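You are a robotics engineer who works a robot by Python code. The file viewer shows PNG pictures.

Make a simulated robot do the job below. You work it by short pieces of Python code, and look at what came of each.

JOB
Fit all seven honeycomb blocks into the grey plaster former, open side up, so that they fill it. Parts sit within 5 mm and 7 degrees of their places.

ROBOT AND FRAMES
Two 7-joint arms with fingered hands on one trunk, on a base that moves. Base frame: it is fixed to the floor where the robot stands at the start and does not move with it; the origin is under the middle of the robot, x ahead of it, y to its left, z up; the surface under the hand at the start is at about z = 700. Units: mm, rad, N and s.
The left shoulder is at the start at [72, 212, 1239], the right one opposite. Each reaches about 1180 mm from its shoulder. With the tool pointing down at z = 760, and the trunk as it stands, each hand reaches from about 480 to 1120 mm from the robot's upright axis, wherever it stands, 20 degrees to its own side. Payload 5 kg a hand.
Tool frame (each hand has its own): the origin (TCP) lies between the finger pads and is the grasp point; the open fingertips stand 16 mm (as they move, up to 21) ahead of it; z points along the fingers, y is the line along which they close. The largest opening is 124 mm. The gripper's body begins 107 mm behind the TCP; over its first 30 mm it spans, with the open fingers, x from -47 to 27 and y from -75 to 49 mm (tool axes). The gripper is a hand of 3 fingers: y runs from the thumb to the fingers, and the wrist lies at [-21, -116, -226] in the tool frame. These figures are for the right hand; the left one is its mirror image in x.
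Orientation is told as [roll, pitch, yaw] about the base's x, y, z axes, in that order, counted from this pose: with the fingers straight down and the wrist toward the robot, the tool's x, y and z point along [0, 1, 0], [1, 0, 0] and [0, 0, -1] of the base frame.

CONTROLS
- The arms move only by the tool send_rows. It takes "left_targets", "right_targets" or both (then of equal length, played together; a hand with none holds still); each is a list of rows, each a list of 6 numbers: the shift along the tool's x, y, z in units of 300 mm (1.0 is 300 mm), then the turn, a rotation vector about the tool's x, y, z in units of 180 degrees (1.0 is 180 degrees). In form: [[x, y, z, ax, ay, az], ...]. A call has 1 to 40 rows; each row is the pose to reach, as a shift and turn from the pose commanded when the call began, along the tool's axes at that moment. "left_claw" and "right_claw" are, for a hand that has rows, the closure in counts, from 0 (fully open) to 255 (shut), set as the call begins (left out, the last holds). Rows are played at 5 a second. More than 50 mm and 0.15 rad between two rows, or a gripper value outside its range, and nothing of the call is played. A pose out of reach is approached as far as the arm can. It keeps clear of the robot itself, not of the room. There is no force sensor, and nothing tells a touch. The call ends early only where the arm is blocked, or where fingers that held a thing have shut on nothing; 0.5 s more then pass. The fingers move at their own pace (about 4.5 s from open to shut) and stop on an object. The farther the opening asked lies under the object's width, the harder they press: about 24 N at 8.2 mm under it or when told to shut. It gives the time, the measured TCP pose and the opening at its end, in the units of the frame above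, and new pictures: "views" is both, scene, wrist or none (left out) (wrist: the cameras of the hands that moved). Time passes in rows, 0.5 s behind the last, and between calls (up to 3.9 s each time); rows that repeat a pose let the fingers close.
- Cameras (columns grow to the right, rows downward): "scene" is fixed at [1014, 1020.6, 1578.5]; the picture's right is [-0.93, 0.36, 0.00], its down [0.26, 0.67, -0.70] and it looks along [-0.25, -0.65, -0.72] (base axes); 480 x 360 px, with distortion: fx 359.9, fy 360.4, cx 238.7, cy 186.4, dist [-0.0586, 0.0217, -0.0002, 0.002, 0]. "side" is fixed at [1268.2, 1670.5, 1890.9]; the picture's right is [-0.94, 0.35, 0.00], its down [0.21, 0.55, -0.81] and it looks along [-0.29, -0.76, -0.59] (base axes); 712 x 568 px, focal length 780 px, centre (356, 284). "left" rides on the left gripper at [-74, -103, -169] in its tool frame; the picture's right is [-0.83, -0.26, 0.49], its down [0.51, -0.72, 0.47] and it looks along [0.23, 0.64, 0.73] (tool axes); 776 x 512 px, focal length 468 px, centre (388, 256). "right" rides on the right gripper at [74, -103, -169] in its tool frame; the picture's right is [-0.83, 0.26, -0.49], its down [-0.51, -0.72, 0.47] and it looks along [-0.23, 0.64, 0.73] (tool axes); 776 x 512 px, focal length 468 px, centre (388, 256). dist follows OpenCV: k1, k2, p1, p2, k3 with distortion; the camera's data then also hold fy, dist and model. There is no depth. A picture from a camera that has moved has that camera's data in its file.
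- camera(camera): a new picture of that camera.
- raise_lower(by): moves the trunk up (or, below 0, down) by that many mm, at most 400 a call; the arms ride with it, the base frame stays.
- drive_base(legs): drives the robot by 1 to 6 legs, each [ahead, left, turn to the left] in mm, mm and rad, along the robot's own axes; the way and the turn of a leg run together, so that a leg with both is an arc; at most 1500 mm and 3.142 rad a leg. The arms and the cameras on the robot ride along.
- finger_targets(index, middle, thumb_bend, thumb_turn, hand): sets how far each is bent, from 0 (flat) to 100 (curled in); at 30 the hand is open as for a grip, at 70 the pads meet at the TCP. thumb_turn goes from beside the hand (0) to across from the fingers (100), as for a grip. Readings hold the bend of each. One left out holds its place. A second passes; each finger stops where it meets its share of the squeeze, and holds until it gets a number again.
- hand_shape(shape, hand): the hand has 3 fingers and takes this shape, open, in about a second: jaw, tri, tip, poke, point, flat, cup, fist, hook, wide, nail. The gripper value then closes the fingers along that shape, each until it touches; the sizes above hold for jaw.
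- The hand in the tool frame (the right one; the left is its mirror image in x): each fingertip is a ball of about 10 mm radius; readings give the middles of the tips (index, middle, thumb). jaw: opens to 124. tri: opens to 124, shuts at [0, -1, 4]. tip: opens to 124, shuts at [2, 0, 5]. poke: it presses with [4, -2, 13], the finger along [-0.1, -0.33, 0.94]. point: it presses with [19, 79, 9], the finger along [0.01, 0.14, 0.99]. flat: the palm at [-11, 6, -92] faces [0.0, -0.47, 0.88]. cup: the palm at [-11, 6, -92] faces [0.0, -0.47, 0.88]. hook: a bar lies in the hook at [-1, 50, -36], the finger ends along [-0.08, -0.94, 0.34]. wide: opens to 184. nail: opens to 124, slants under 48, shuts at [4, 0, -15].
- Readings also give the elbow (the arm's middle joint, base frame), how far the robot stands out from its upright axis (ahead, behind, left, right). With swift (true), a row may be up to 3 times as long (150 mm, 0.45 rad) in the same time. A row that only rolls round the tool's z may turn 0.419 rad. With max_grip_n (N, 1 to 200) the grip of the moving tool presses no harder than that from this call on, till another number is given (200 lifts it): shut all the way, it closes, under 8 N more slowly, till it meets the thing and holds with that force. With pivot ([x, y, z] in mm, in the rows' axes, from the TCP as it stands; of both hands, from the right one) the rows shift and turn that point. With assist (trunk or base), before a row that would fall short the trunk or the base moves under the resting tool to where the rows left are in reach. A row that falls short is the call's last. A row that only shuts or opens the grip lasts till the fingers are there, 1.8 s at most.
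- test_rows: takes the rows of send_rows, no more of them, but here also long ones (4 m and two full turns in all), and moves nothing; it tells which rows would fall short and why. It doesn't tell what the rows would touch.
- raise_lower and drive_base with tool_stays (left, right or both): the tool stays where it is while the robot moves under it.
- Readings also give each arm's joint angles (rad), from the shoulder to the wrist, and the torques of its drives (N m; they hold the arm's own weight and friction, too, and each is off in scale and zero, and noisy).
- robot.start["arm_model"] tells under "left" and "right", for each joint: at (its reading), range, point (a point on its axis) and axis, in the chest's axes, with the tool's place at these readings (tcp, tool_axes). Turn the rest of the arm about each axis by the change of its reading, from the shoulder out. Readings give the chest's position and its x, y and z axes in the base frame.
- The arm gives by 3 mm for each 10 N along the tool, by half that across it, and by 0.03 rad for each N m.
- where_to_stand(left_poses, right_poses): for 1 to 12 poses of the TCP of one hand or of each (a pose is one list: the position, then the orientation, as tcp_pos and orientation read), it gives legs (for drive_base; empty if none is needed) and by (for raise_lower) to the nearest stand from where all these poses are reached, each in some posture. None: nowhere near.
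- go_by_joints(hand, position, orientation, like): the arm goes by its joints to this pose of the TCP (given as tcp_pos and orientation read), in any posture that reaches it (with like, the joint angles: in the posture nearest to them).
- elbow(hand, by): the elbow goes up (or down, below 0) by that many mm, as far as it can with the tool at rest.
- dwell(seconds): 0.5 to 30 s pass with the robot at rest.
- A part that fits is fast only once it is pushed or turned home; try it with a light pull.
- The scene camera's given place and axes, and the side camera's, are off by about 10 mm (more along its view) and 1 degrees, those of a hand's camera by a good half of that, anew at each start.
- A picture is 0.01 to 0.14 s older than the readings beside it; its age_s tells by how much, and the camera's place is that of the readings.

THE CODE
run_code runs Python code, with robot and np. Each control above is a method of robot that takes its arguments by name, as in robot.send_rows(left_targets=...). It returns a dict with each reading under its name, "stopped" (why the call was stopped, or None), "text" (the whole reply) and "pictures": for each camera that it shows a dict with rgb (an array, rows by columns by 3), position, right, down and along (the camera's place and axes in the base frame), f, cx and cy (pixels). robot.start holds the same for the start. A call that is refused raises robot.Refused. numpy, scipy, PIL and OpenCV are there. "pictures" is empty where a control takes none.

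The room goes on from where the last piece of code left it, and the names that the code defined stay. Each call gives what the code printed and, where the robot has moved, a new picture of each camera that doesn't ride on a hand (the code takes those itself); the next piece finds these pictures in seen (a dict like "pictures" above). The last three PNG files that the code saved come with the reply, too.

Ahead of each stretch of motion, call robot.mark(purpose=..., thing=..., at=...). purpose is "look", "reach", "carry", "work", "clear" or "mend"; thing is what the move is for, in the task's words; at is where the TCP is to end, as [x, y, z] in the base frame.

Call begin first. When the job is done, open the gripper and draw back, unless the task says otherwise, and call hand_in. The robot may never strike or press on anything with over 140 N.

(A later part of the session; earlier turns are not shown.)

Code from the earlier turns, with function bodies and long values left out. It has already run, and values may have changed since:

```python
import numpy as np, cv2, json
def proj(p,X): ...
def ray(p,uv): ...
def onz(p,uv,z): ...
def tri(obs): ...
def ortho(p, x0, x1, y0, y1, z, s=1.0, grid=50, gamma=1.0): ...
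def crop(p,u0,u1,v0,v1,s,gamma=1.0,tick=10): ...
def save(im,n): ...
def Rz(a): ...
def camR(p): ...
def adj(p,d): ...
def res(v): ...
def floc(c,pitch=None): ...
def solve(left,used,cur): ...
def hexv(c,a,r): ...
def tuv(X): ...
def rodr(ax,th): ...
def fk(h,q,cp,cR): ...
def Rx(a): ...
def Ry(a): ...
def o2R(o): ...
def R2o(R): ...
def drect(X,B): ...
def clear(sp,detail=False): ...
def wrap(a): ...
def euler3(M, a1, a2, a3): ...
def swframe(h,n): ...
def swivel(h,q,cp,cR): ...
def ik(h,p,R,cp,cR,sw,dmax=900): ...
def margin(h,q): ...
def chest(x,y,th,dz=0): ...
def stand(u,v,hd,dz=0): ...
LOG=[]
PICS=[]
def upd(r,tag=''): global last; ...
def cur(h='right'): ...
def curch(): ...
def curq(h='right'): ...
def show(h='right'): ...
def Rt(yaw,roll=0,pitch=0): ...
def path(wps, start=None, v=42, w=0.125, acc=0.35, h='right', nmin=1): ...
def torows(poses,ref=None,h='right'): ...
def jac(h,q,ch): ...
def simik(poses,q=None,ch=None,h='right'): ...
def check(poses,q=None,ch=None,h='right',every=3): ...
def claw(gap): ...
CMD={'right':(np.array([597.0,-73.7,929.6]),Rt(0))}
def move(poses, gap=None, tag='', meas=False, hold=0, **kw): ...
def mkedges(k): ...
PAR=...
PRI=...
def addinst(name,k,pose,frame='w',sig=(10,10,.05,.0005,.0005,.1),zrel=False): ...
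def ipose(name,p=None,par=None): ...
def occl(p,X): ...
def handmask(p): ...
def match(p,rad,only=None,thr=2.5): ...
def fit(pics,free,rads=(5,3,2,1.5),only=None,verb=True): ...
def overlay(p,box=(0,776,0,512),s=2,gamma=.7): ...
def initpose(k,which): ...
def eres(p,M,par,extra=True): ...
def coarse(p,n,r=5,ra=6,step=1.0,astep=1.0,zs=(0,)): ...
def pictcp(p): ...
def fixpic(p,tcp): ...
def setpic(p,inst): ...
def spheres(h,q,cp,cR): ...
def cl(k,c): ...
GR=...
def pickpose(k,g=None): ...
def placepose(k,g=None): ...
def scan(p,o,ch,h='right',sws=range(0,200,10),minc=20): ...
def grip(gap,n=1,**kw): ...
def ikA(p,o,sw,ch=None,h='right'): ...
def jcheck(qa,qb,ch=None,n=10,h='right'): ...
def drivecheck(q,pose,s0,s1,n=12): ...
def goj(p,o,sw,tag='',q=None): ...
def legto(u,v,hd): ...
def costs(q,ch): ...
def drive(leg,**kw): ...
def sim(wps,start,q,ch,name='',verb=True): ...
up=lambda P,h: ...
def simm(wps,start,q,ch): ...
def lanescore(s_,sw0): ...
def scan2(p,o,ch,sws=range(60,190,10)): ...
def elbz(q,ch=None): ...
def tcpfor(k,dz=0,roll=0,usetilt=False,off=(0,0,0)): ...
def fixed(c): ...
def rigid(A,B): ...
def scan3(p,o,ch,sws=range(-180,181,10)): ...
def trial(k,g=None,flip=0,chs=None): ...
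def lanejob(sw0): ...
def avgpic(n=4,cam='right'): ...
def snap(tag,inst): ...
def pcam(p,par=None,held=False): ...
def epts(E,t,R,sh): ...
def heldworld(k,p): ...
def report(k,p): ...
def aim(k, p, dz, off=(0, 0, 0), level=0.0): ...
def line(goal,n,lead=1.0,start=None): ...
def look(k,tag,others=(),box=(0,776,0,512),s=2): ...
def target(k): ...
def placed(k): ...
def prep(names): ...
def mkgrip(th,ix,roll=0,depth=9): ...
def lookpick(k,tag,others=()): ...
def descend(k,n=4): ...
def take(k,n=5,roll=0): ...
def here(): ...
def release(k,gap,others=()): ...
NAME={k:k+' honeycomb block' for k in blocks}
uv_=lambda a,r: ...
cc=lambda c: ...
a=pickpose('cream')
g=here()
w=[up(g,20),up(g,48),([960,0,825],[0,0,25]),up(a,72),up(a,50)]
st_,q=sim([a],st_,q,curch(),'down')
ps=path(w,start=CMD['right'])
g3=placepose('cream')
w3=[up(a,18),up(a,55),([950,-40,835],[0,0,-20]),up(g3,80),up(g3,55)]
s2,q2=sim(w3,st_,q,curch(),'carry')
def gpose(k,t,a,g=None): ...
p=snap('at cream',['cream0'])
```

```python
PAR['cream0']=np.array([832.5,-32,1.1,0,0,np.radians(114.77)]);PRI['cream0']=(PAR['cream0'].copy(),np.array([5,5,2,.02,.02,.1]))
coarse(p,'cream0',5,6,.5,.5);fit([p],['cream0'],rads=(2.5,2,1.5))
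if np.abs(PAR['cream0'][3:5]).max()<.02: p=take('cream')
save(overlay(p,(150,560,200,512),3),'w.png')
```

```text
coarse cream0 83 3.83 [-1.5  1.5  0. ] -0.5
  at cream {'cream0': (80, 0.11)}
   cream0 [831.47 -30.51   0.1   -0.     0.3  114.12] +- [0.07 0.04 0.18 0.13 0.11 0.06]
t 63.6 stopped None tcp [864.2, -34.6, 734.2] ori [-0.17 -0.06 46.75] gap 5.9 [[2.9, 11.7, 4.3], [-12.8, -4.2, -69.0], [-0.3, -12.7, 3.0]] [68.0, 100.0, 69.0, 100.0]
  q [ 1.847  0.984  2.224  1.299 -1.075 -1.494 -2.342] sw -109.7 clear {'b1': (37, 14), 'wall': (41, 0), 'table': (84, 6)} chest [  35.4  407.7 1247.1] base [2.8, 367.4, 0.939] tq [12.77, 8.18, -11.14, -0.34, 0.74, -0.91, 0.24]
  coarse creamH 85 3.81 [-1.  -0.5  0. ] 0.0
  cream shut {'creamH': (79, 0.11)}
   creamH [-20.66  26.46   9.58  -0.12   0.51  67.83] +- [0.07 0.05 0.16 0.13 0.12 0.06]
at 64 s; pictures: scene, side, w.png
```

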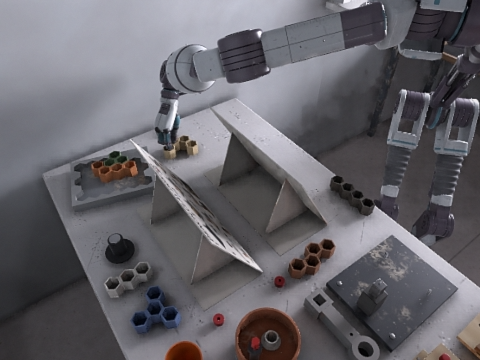

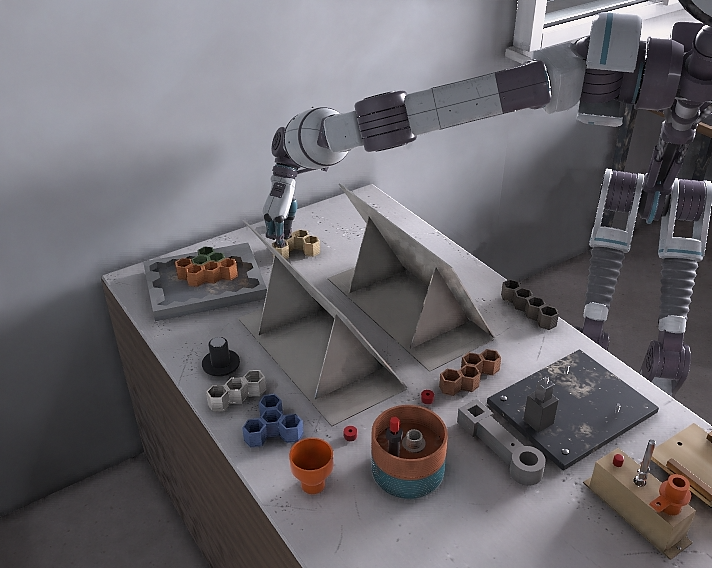

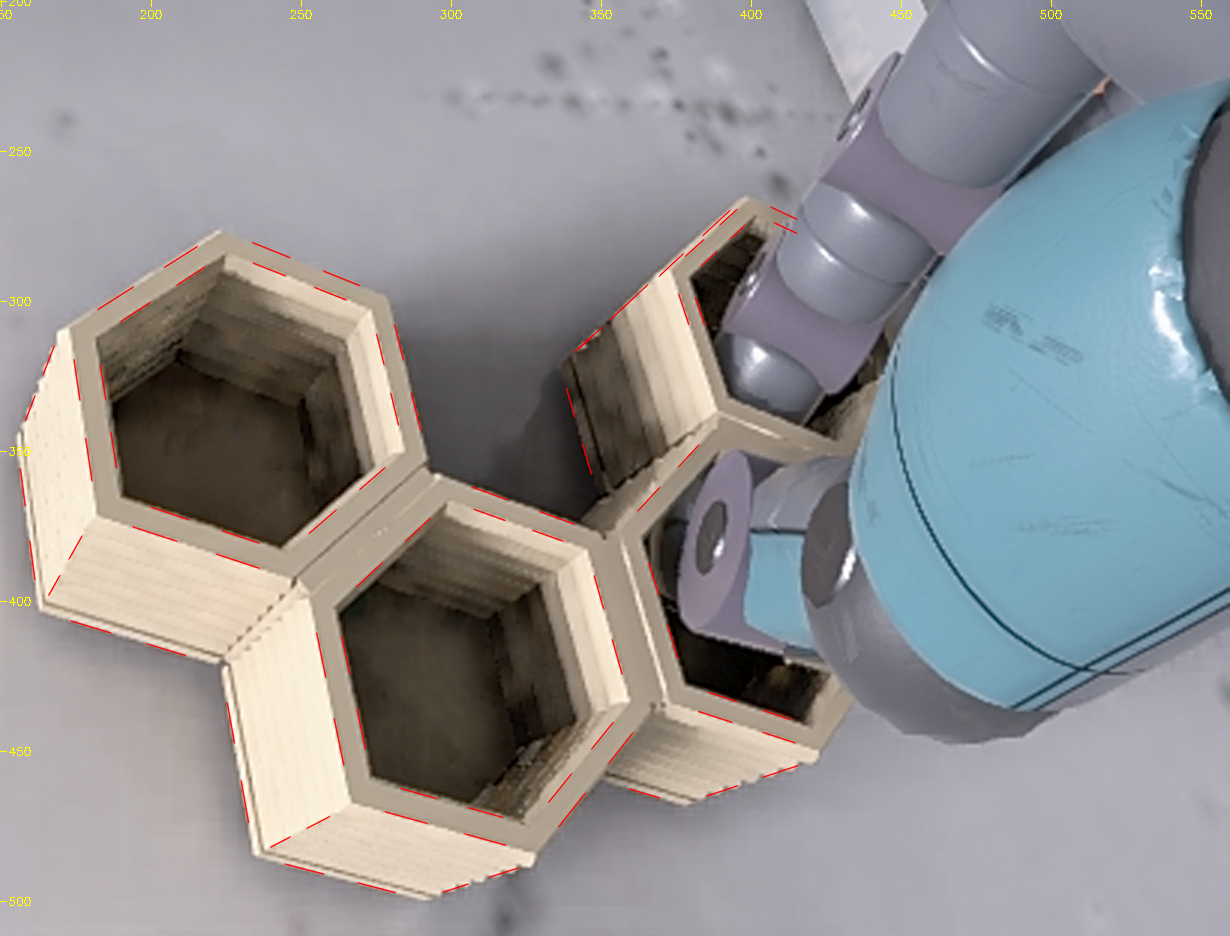

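```python
robot.mark(purpose='carry',thing=NAME['cream'],at=tcpfor('cream')[0].tolist())
p0,R_=CMD['right'];move([(p0+[0,0,z],R_) for z in(8,26,45)])
def inhand(k,tag):
    p=snap(tag,[k+'H']);PRI[k+'H']=(PAR[k+'H'].copy(),np.array([3,3,3,.08,.08,.1]));fit([p],[k+'H'],rads=(8,6,4,3),verb=False);coarse(p,k+'H',3,2,.5,1,zs=(-3,-1.5,0,1.5,3));fit([p],[k+'H'],rads=(4,3,2,1.5));save(overlay(p,(100,560,150,512),2.7),'w.png');return p
p=inhand('cream','cream up')
```

```text
t 64.8 stopped None tcp [866.1, -34.2, 778.6] ori [-0.29 -0.06 46.87] gap 5.9 [[2.9, 11.7, 4.3], [-13.3, -1.8, -70.8], [-0.3, -12.7, 3.0]] [68.0, 100.0, 69.0, 100.0]
  q [ 1.918  0.956  2.103  1.356 -1.079 -1.557 -2.325] sw -107.5 clear {'b1': (61, 14), 'wall': (41, 0)} chest [  35.5  407.3 1247.5] base [2.8, 367.4, 0.939] tq [12.9, 5.44, -11.78, -0.59, 0.69, -0.97, 0.29]
  coarse creamH 85 3.91 [0. 0. 0.] 0.0
  cream up {'creamH': (81, 0.12)}
   creamH [-21.49  26.11   8.71  -2.21   0.31  69.86] +- [0.06 0.05 0.16 0.13 0.12 0.06]
at 65 s; pictures: scene, side, w.png
```

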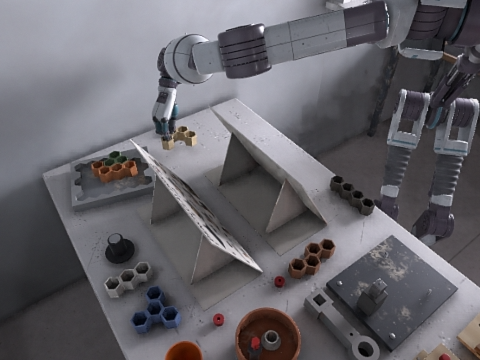

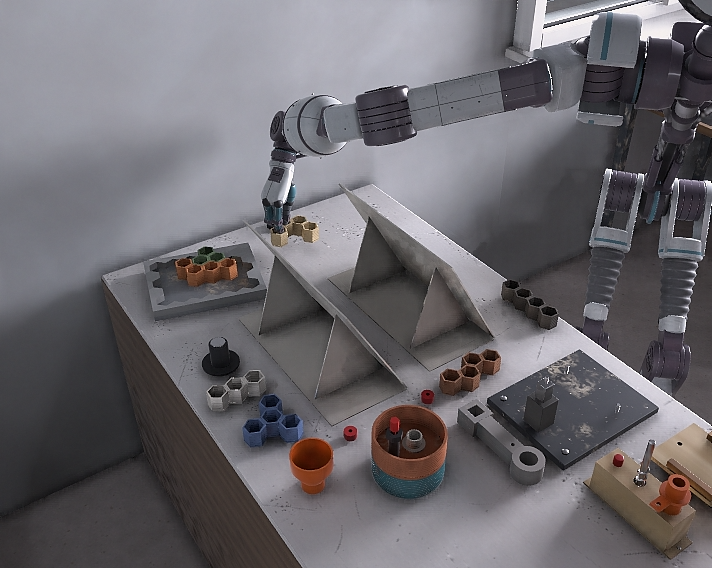

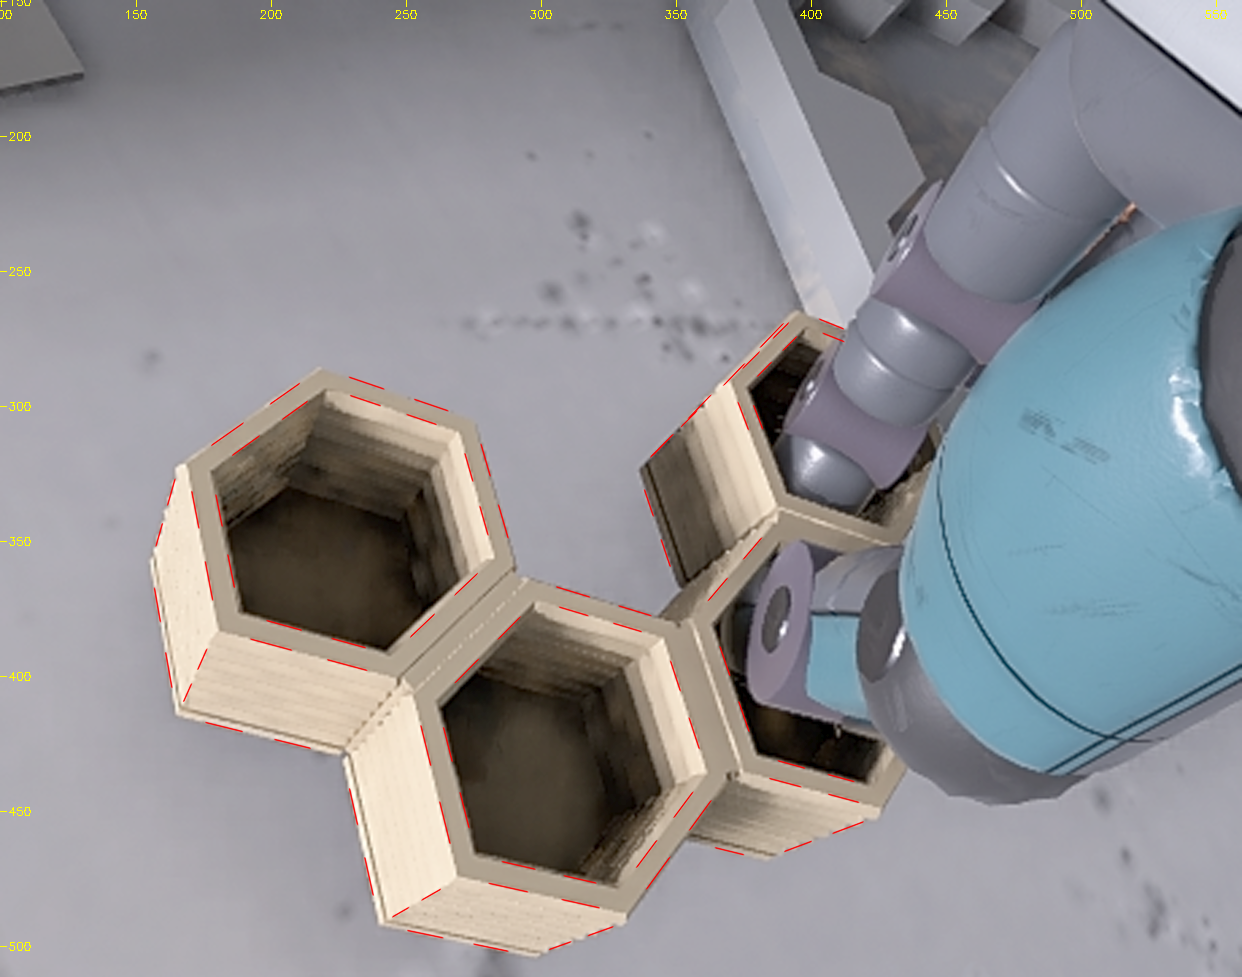

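```python
g=here();hv=tcpfor('cream',58,usetilt=True);print(hv)
w=[(g[0]+[10,-2,35],g[1]+[0,0,-8]),([950,-35,840],[1,0,-25]),(hv[0]+[-3,-6,36],hv[1]+[0,0,4]),up(hv,14),hv]
s2,q2=sim(w,CMD['right'],curq(),curch(),'carry');sim([tcpfor('cream',0,usetilt=True)],s2,q2,curch(),'down');ps=path(w,start=CMD['right'],acc=.2,w=.115);check(ps,every=2);
```

```text
(array([994.4  ,  19.517, 802.787]), array([  2.213,  -0.312, -71.52 ]))
carry         n=19 sw -120..-104->-104 j2 0.55..0.94 j4min 1.35 marg j6:0.45 dq 0.35 {'wall': (43, 0, 'r0'), 'b2': (30, 9, 'r18')} [ 1.95  0.55  1.98  1.35 -1.8  -0.58  0.44] 
down          n=3 sw -103..-102->-102 j2 0.56..0.57 j4min 1.28 marg j3:0.51 dq 0.05 {'b2': (27, 9, 'r0'), 'b1': (55, 14, 'r2')} [ 1.85  0.57  2.06  1.28 -1.79 -0.54  0.49] 
   1 [873. -37. 810.] q [ 1.98  0.93  2.02  1.41 -1.05 -1.55 -2.23] sw -107 {'b1': (80, 14), 'wall': (46, 0)} 
   3 [888. -37. 823.] q [ 2.03  0.89  1.98  1.46 -1.   -1.44 -2.07] sw -107 {'b1': (87, 14), 'wall': (64, 0)} 
   5 [903. -37. 831.] q [ 2.07  0.85  1.96  1.51 -0.95 -1.31 -1.9 ] sw -109 {'b1': (88, 13), 'wall': (85, 0)} 
   7 [919. -36. 836.] q [ 2.09  0.81  1.96  1.54 -0.92 -1.16 -1.72] sw -110 {'b1': (84, 9)} 
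   9 [934. -36. 839.] q [ 2.11  0.77  1.96  1.55 -0.91 -1.   -1.52] sw -111 {} 
   11 [949. -35. 840.] q [ 2.13  0.73  1.96  1.54 -0.95 -0.83 -1.3 ] sw -112 {} 
   13 [962. -29. 840.] q [ 2.17  0.7   1.98  1.52 -1.07 -0.64 -1.02] sw -115 {} 
   15 [975. -13. 840.] q [ 2.21  0.67  2.02  1.49 -1.32 -0.46 -0.6 ] sw -119 {'b2': (79, 9)} 
   17 [987.   7. 839.] q [ 2.11  0.6   1.99  1.44 -1.68 -0.47  0.04] sw -113 {'b2': (54, 9)} 
   19 [994.  20. 817.] q [ 1.97  0.55  1.96  1.37 -1.8  -0.59  0.42] sw -104 {'b2': (36, 9)} 
   20 [994.  20. 803.] q [ 1.94  0.55  1.98  1.35 -1.8  -0.58  0.44] sw -104 {'b2': (30, 9)}
at 65 s; pictures: none, as the robot has not moved
```

```python
move(ps)
def look(k,tag,others=(),box=(0,776,0,512),s=2,refit=()):
    p=snap(tag,[k+'H','former']+list(others));PRI['n_'+tag]=(np.zeros(6),np.array([2,2,2,.0015,.0015,.0015]))
    fit([p],[k+'H'],only=[k+'H'],rads=(7,5,3),verb=False);coarse(p,k+'H',2,2,.25,.5,zs=(-1,0,1));fit([p],[k+'H'],only=[k+'H'],rads=(3,2,1.5))
    loc(p,['former']+list(others));report(k,p);save(overlay(p,box,s),'w.png');return p
def loc(p,names,r=5):
    # coarse shift of the camera by the static things, then the fine fit on the former (blocks help if little of it is seen)
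    n='n_'+p['tag'];best=[];Rc=camR(p)
    for dx in np.arange(-r,r+.1,1.25):
        for dy in np.arange(-r,r+.1,1.25):
            PAR[n]=np.r_[Rc.T@[dx,dy,0],0,0,0];M=match(p,1.5,names);best.append((sum(m[3].sum() for m in M.values()),dx,dy))
    _,dx,dy=max(best);PAR[n]=np.r_[Rc.T@[dx,dy,0],0,0,0];fit([p],[n],only=names,rads=(3,2,1.5),verb=False)
    fit([p],[n]+[x for x in names if x!='former'],only=names,rads=(2.5,2,1.5));prep([x[:-1] for x in names if x!='former'])
for k in('green','orange'): PRI[k+'P']=(PAR[k+'P'].copy(),np.array([.5,.5,.2,.001,.001,.008]))
p=look('cream','cream hov',['greenP','orangeP'])
```

```text
t 69.5 stopped None tcp [994.3, 18.0, 804.5] ori [  2.01  -0.4  -71.51] gap 6.1 [[2.9, 11.7, 4.3], [-13.3, -1.8, -70.8], [-0.3, -12.7, 3.0]] [68.0, 100.0, 69.0, 100.0]
  q [ 1.948  0.555  1.981  1.353 -1.808 -0.574  0.435] sw -103.9 clear {'b2': (32, 9)} chest [  35.4  406.9 1249.6] base [2.8, 367.4, 0.939] tq [27.83, 2.83, -13.1, 0.66, -0.02, 1.33, 0.29]
  coarse creamH 85 3.64 [0. 0. 0.] 0.0
  cream hov {'creamH': (80, 0.16)}
   creamH [-21.43  26.47   8.53  -2.38   0.13  69.59] +- [0.07 0.05 0.16 0.15 0.12 0.06]
  cream hov {'former': (57, 0.1), 'greenP': (60, 0.11), 'orangeP': (54, 0.16)}
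   n_cream hov [ 1.14  2.45 -0.35  0.06 -0.01 -0.07] +- [0.35 0.38 0.19 0.06 0.06 0.05]
   greenP [1067.87  -11.27  754.52   -0.01    0.02   -1.1 ] +- [0.12 0.17 0.18 0.06 0.06 0.15]
   orangeP [1084.58   27.14  754.55    0.01   -0.05   -1.88] +- [0.14 0.15 0.18 0.06 0.06 0.11]
   placed green [-0.34  0.01  0.13] [-0.01  0.02  0.55]
   placed orange [-0.55 -0.62  0.15] [ 0.01 -0.05 -0.23]
cream top off [-2.11 -0.61 59.06] foot off [-2.29 -0.88 59.06] yaw off -0.18 lean [0.27 0.41] 
  feet [[-2.2, -0.9, 58.9], [-2.2, -1.0, 58.7], [-2.3, -0.8, 59.2], [-2.4, -0.9, 59.4]] 
  cmd-meas [ 0.1   1.52 -1.71] [ 0.15 -0.17 -0.01]
at 69 s; pictures: scene, side, w.png
```

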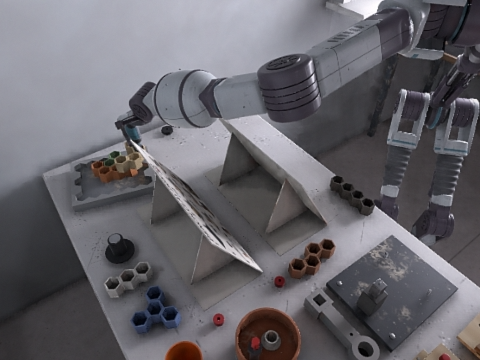

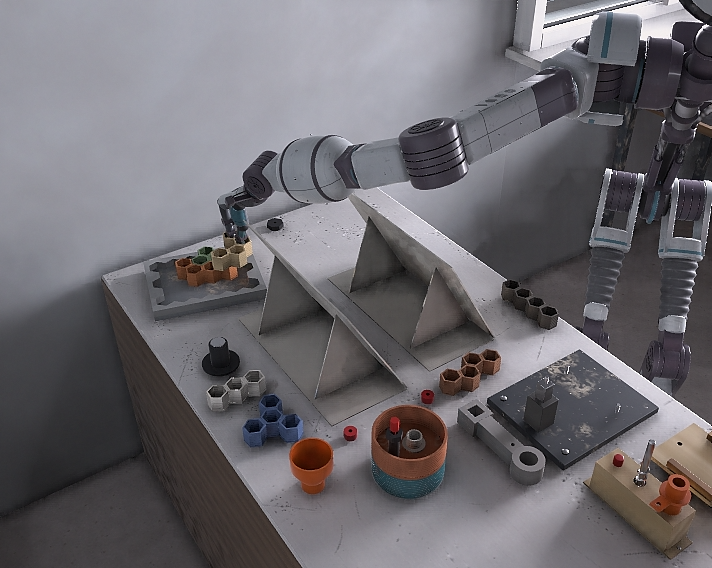

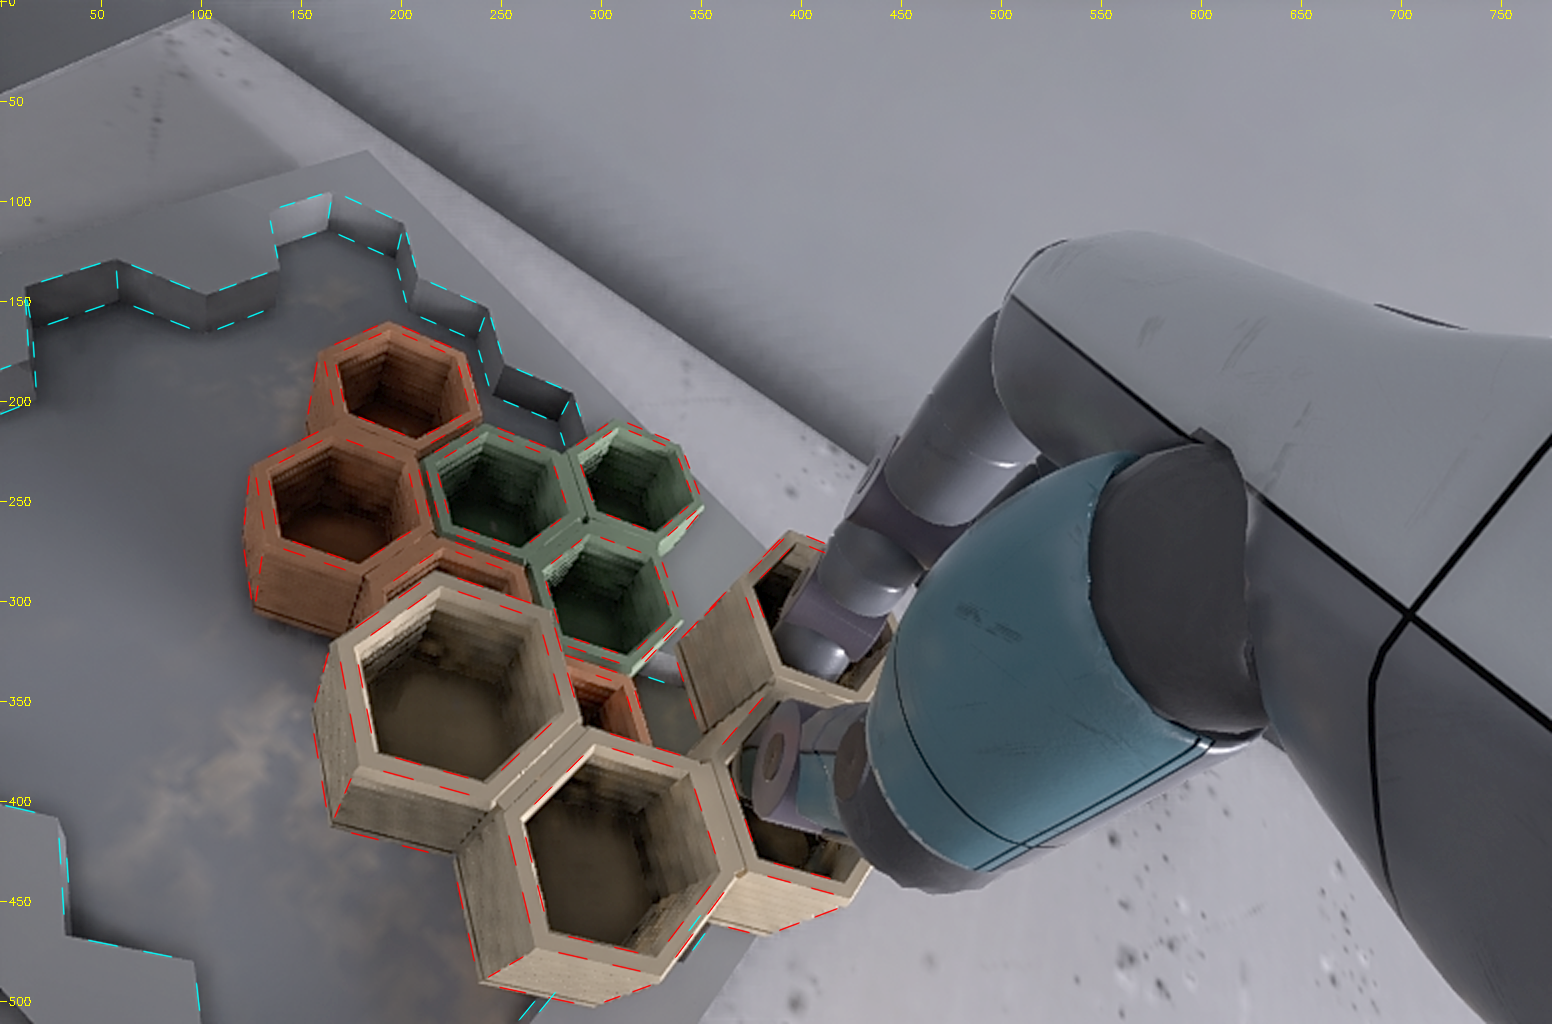

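```python
ps=line(aim('cream',p,44,(-1.1,0,0),level=1),3,.6);move(ps)
p=look('cream','cream 44',['greenP','orangeP'])
```

```text
t 70.4 stopped None tcp [997.0, 18.8, 787.9] ori [  2.75  -0.06 -71.45] gap 6.1 [[2.9, 11.7, 4.3], [-13.3, -1.8, -70.8], [-0.3, -12.7, 3.0]] [68.0, 100.0, 69.0, 100.0]
  q [ 1.927  0.564  2.007  1.335 -1.785 -0.559  0.435] sw -104.1 clear {'b1': (84, 14), 'b2': (29, 9)} chest [  35.5  406.9 1249.5] base [2.8, 367.4, 0.939] tq [28.25, 3.89, -13.76, 1.02, 0.06, 1.28, 0.28]
  coarse creamH 85 3.6 [0. 0. 0.] 0.0
  cream 44 {'creamH': (78, 0.13)}
   creamH [-21.47  26.49   8.54  -2.58   0.13  69.51] +- [0.07 0.05 0.16 0.13 0.12 0.06]
  cream 44 {'former': (56, 0.11), 'greenP': (59, 0.1), 'orangeP': (64, 0.12)}
   n_cream 44 [ 2.06  2.26 -0.77  0.04 -0.01 -0.02] +- [0.33 0.35 0.18 0.06 0.06 0.05]
   greenP [1067.82  -11.28  754.54   -0.01    0.01   -1.05] +- [0.12 0.17 0.17 0.06 0.06 0.14]
   orangeP [1084.6    27.1   754.54    0.01   -0.05   -1.82] +- [0.13 0.14 0.17 0.06 0.05 0.09]
   placed green [-0.39  0.    0.15] [-0.01  0.01  0.6 ]
   placed orange [-0.53 -0.65  0.15] [ 0.01 -0.05 -0.16]
cream top off [-0.11 -0.09 43.72] foot off [-0.02 -0.02 43.72] yaw off -0.24 lean [-0.14 -0.1 ] 
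  feet [[0.1, -0.0, 43.8], [0.1, -0.2, 43.9], [-0.1, 0.1, 43.6], [-0.2, 0.0, 43.6]] 
  cmd-meas [-1.46  1.34 -0.46] [-0.01  0.15  0.1 ]
at 70 s; pictures: scene, side, w.png
```

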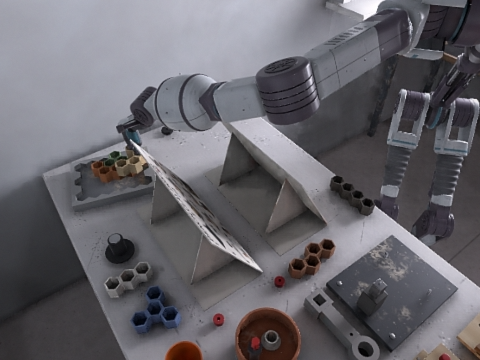

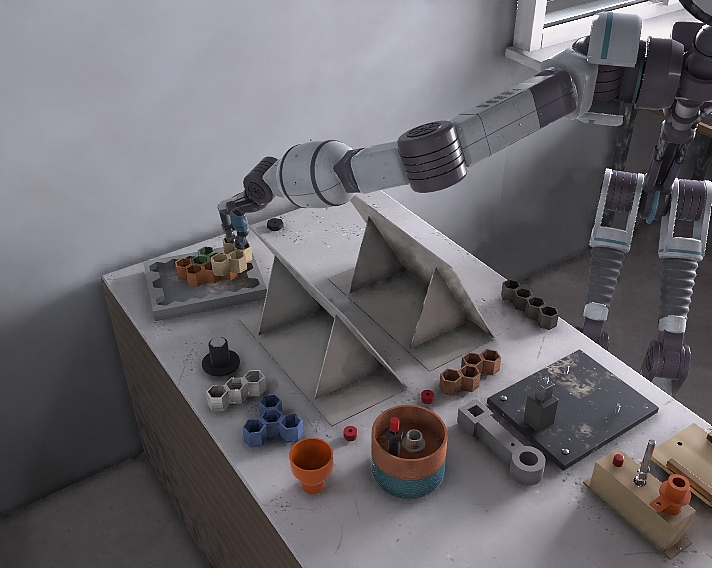

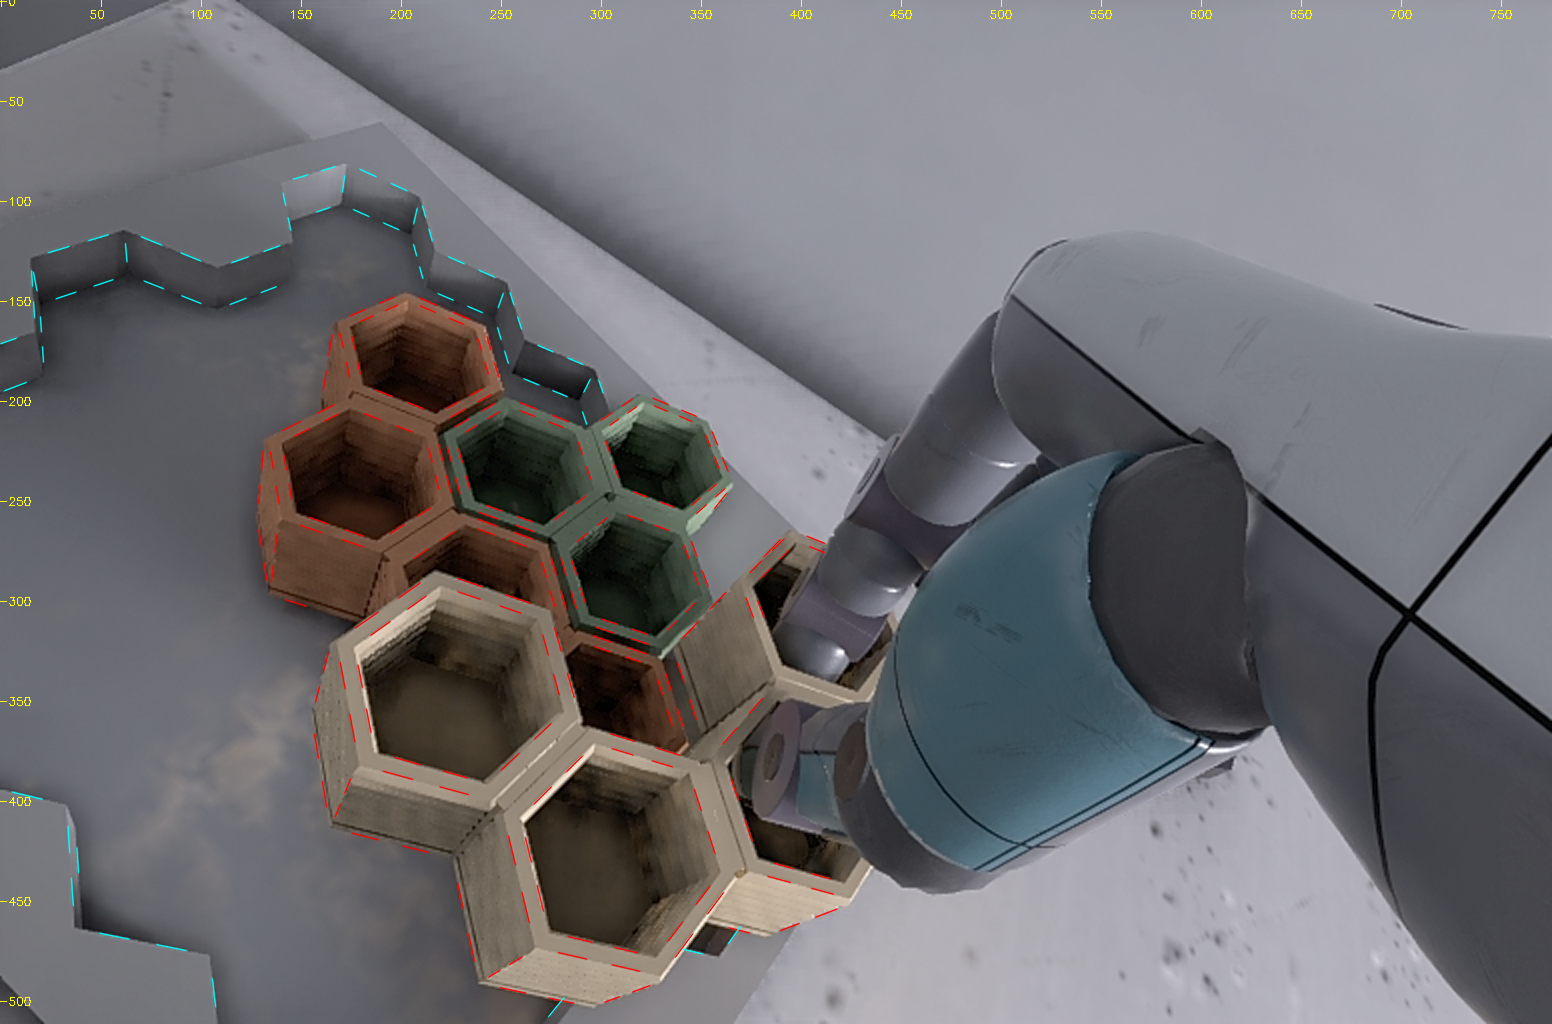

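```python
ps=line(aim('cream',p,21.5,(-0.3,0,0),level=.5),4,.6);move(ps)
p=look('cream','cream 21',['greenP','orangeP'])
```

```text
t 71.5 stopped None tcp [995.1, 18.8, 764.9] ori [  2.58  -0.11 -71.1 ] gap 5.3 [[2.9, 11.7, 4.3], [-13.3, -1.8, -70.8], [-0.3, -12.7, 3.0]] [68.0, 100.0, 69.0, 100.0]
  q [ 1.895  0.572  2.042  1.309 -1.787 -0.539  0.449] sw -104.1 clear {'b1': (70, 14), 'b2': (30, 9)} chest [  36.9  408.4 1248.1] base [2.8, 367.4, 0.939] tq [27.9, 5.44, -13.81, 0.79, -0.2, 1.38, 0.33]
  coarse creamH 79 3.69 [0. 0. 0.] 0.0
  cream 21 {'creamH': (72, 0.1)}
   creamH [-21.18  26.95   8.31  -2.78   0.01  68.34] +- [0.07 0.05 0.18 0.16 0.12 0.07]
  cream 21 {'former': (53, 0.09), 'greenP': (62, 0.06), 'orangeP': (68, 0.11)}
   n_cream 21 [ 0.83  1.4   0.05 -0.01  0.04  0.02] +- [0.28 0.3  0.16 0.05 0.05 0.05]
   greenP [1067.81  -11.25  754.56   -0.01    0.01   -1.06] +- [0.11 0.16 0.17 0.05 0.06 0.13]
   orangeP [1084.55   27.07  754.5     0.     -0.05   -1.79] +- [0.12 0.13 0.16 0.05 0.05 0.08]
   placed green [-0.39  0.03  0.17] [-0.01  0.01  0.6 ]
   placed orange [-0.58 -0.69  0.1 ] [ 0.   -0.05 -0.14]
cream top off [-0.32 -0.45 19.68] foot off [-0.43 -0.57 19.68] yaw off -1.15 lean [0.17 0.19] 
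  feet [[0.1, -0.5, 19.6], [0.1, -1.3, 19.5], [-0.6, -0.0, 19.8], [-1.3, -0.4, 19.8]] 
  cmd-meas [0.32 1.33 0.36] [ 0.05  0.08 -0.  ]
at 72 s; pictures: scene, side, w.png
```

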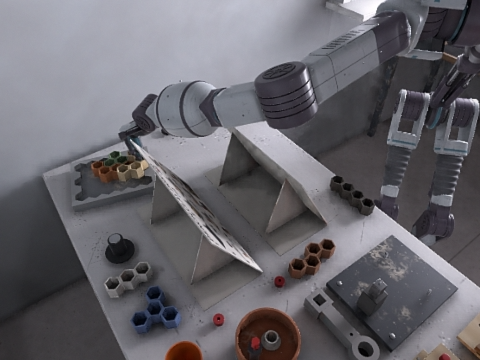

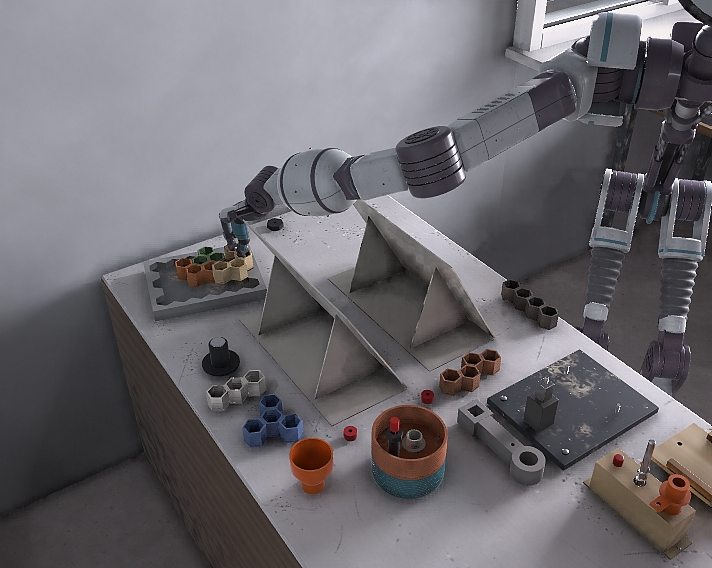

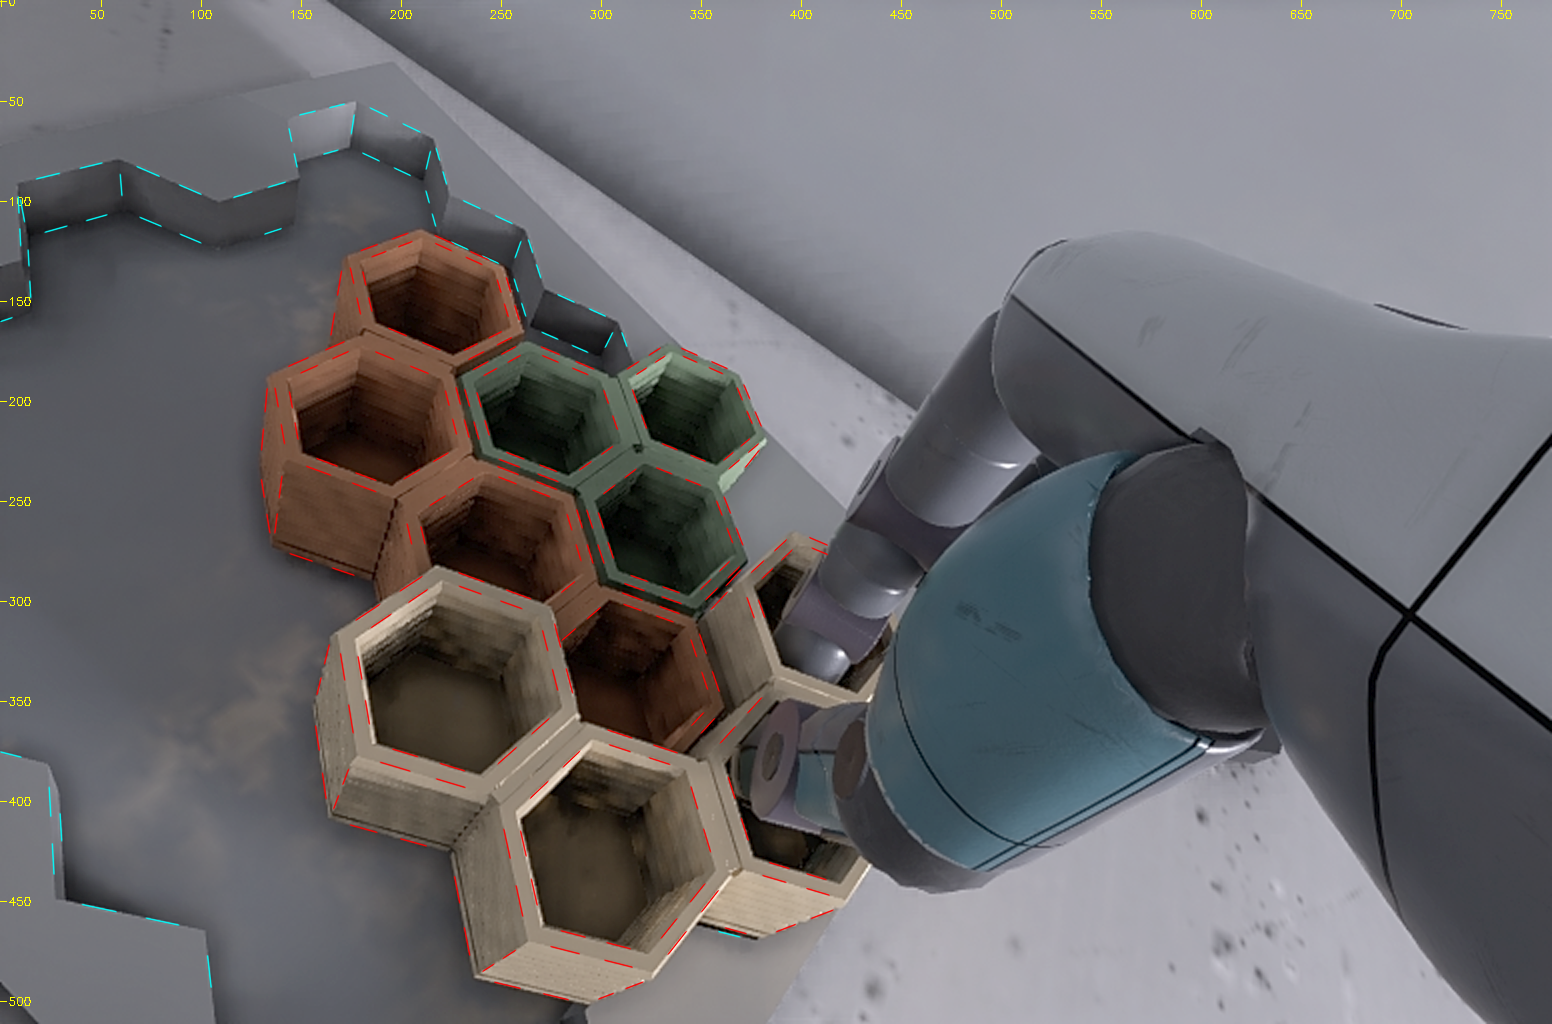

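```python
a=aim('cream',p,19.5,(0.25,0.1,0),level=.5);b=aim('cream',p,13,(0.25,0.1,0),level=.5)
move([a,(a[0]*.75+b[0]*.25,a[1]),b])
p=look('cream','cream 13',['greenP','orangeP'])
```

```text
t 72.5 stopped None tcp [997.2, 19.3, 759.1] ori [  2.46   0.   -70.19] gap 5.1 [[2.9, 11.7, 4.3], [-13.3, -1.8, -70.8], [0.6, -10.9, 3.2]] [67.0, 100.0, 69.0, 100.0]
  q [ 1.89   0.576  2.053  1.302 -1.777 -0.527  0.426] sw -104.4 clear {'b1': (67, 14), 'b2': (29, 9)} chest [  36.6  408.3 1248.3] base [2.8, 367.4, 0.939] tq [28.43, 4.81, -12.54, 0.68, 0.02, 1.05, 0.2]
  coarse creamH 77 3.73 [0. 0. 0.] 0.0
  cream 13 {'creamH': (71, 0.13)}
   creamH [-20.29  27.31   8.65  -3.23   1.61  67.78] +- [0.07 0.05 0.17 0.16 0.12 0.07]
  cream 13 {'former': (55, 0.12), 'greenP': (56, 0.08), 'orangeP': (72, 0.12)}
   n_cream 13 [ 1.97  1.6  -1.48  0.1  -0.   -0.04] +- [0.28 0.29 0.17 0.05 0.06 0.04]
   greenP [1067.91  -11.44  754.55   -0.      0.01   -1.11] +- [0.11 0.17 0.17 0.05 0.06 0.13]
   orangeP [1084.7    27.1   754.53    0.     -0.04   -2.08] +- [0.12 0.13 0.16 0.05 0.05 0.08]
   placed green [-0.3  -0.16  0.16] [-0.    0.01  0.55]
   placed orange [-0.43 -0.65  0.14] [ 0.   -0.04 -0.42]
cream top off [ 1.29 -0.06 15.86] foot off [ 0.46  0.74 15.88] yaw off -0.63 lean [ 1.24 -1.19] 
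  feet [[0.8, 0.8, 16.5], [0.7, 0.3, 15.6], [0.4, 1.0, 16.3], [-0.1, 0.8, 15.1]] 
  cmd-meas [-0.56  1.12 -0.58] [ 0.08 -0.15  0.24]
at 72 s; pictures: scene, side, w.png
```

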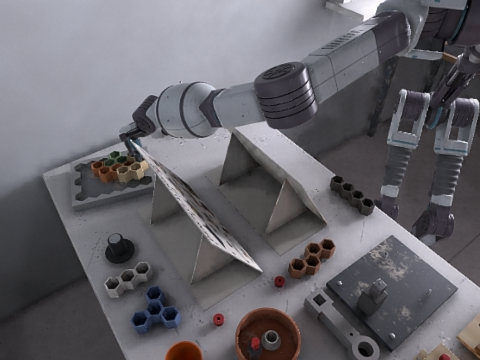

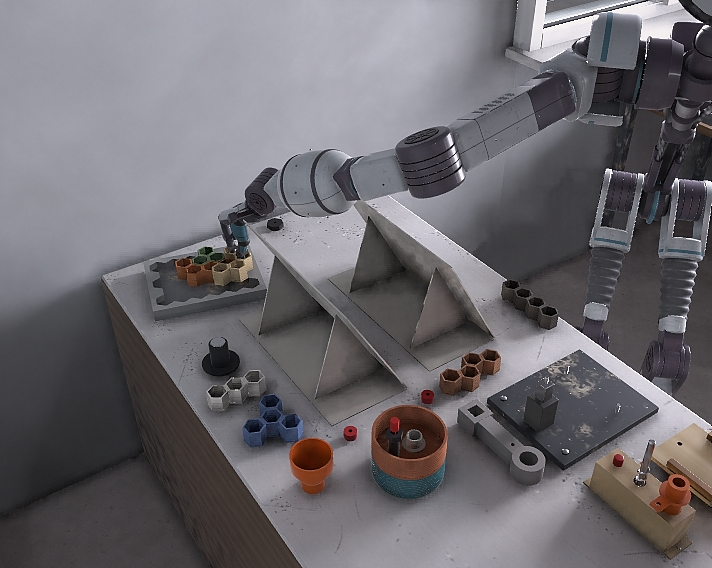

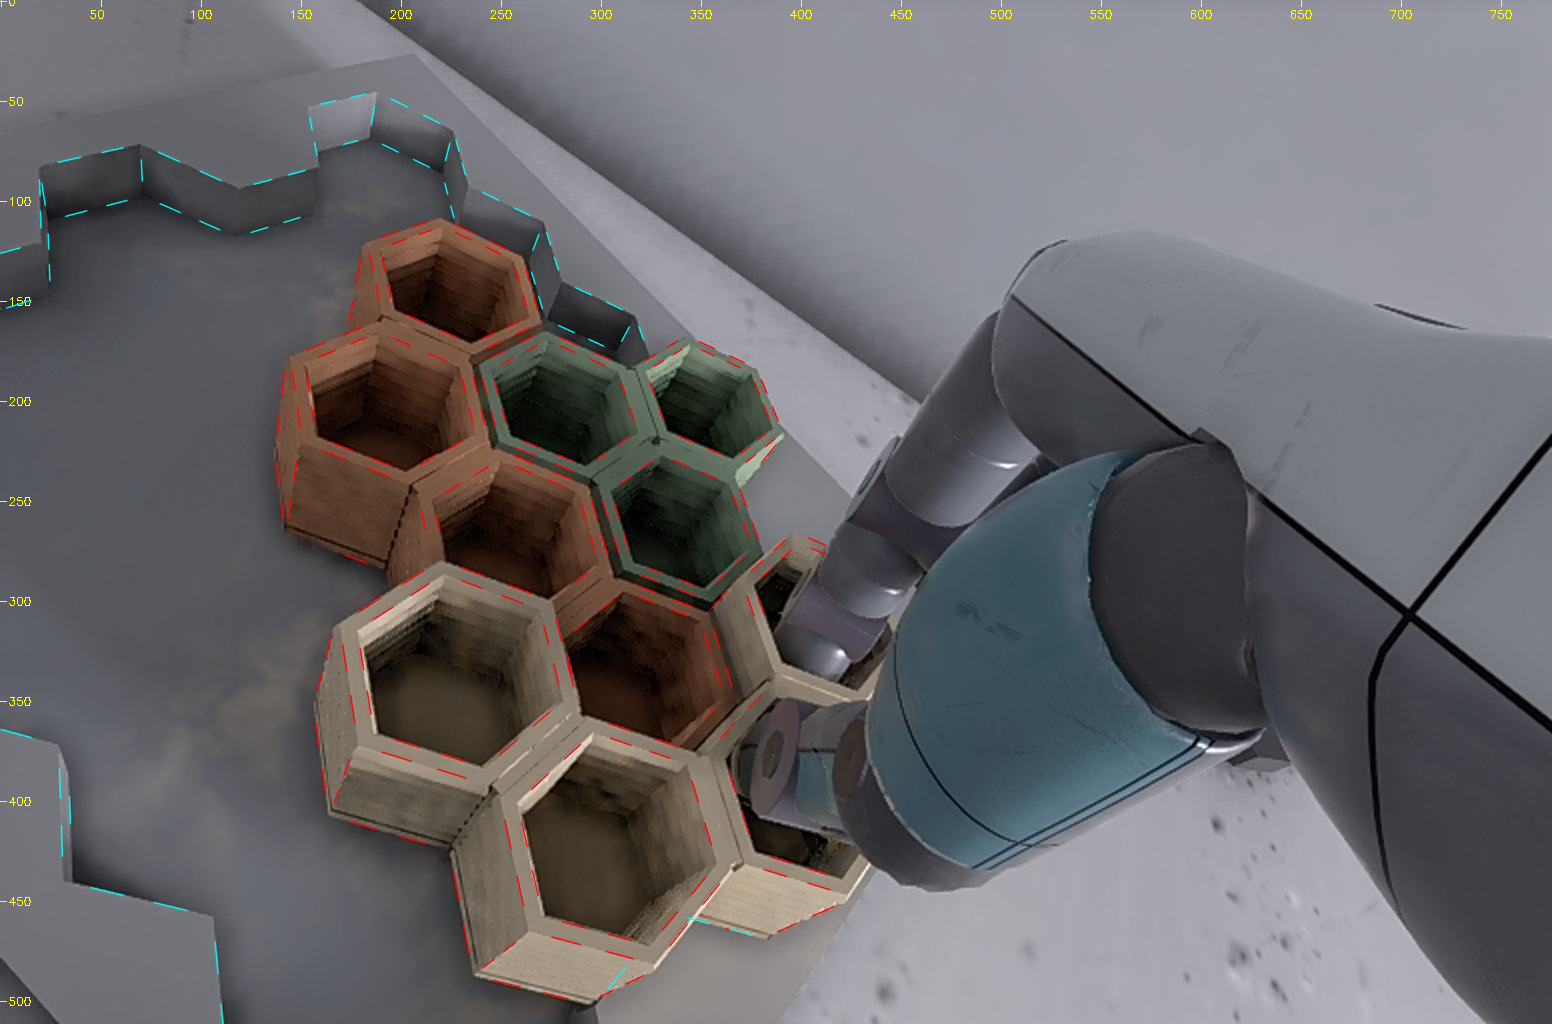

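```python
h13=PAR['creamH'].copy()
PAR['creamH']=np.array([-21.18,26.95,8.31,*np.radians([-2.78,0.01,68.34])]);report('cream',p)
PAR['creamH']=h13
print([(l['t'],l['right_joint torques'],l['right_bend']) for t,l in LOG[-4:]])
save(np.hstack([crop(q,330,500,250,512,4,.7,20) for q in PICS[-2:]]),'w.png')
```

```text
cream top off [ 0.67  0.66 15.51] foot off [ 0.48  0.55 15.51] yaw off -0.11 lean [0.27 0.17] 
  feet [[0.5, 0.6, 15.4], [0.5, 0.5, 15.2], [0.5, 0.6, 15.7], [0.4, 0.6, 15.7]] 
  cmd-meas [-0.56  1.12 -0.58] [ 0.08 -0.15  0.24]
[(69.5, [27.83, 2.83, -13.1, 0.66, -0.02, 1.33, 0.29], [68.0, 100.0, 69.0, 100.0]), (70.4, [28.25, 3.89, -13.76, 1.02, 0.06, 1.28, 0.28], [68.0, 100.0, 69.0, 100.0]), (71.5, [27.9, 5.44, -13.81, 0.79, -0.2, 1.38, 0.33], [68.0, 100.0, 69.0, 100.0]), (72.5, [28.43, 4.81, -12.54, 0.68, 0.02, 1.05, 0.2], [67.0, 100.0, 69.0, 100.0])]
at 72 s; pictures: w.png
```

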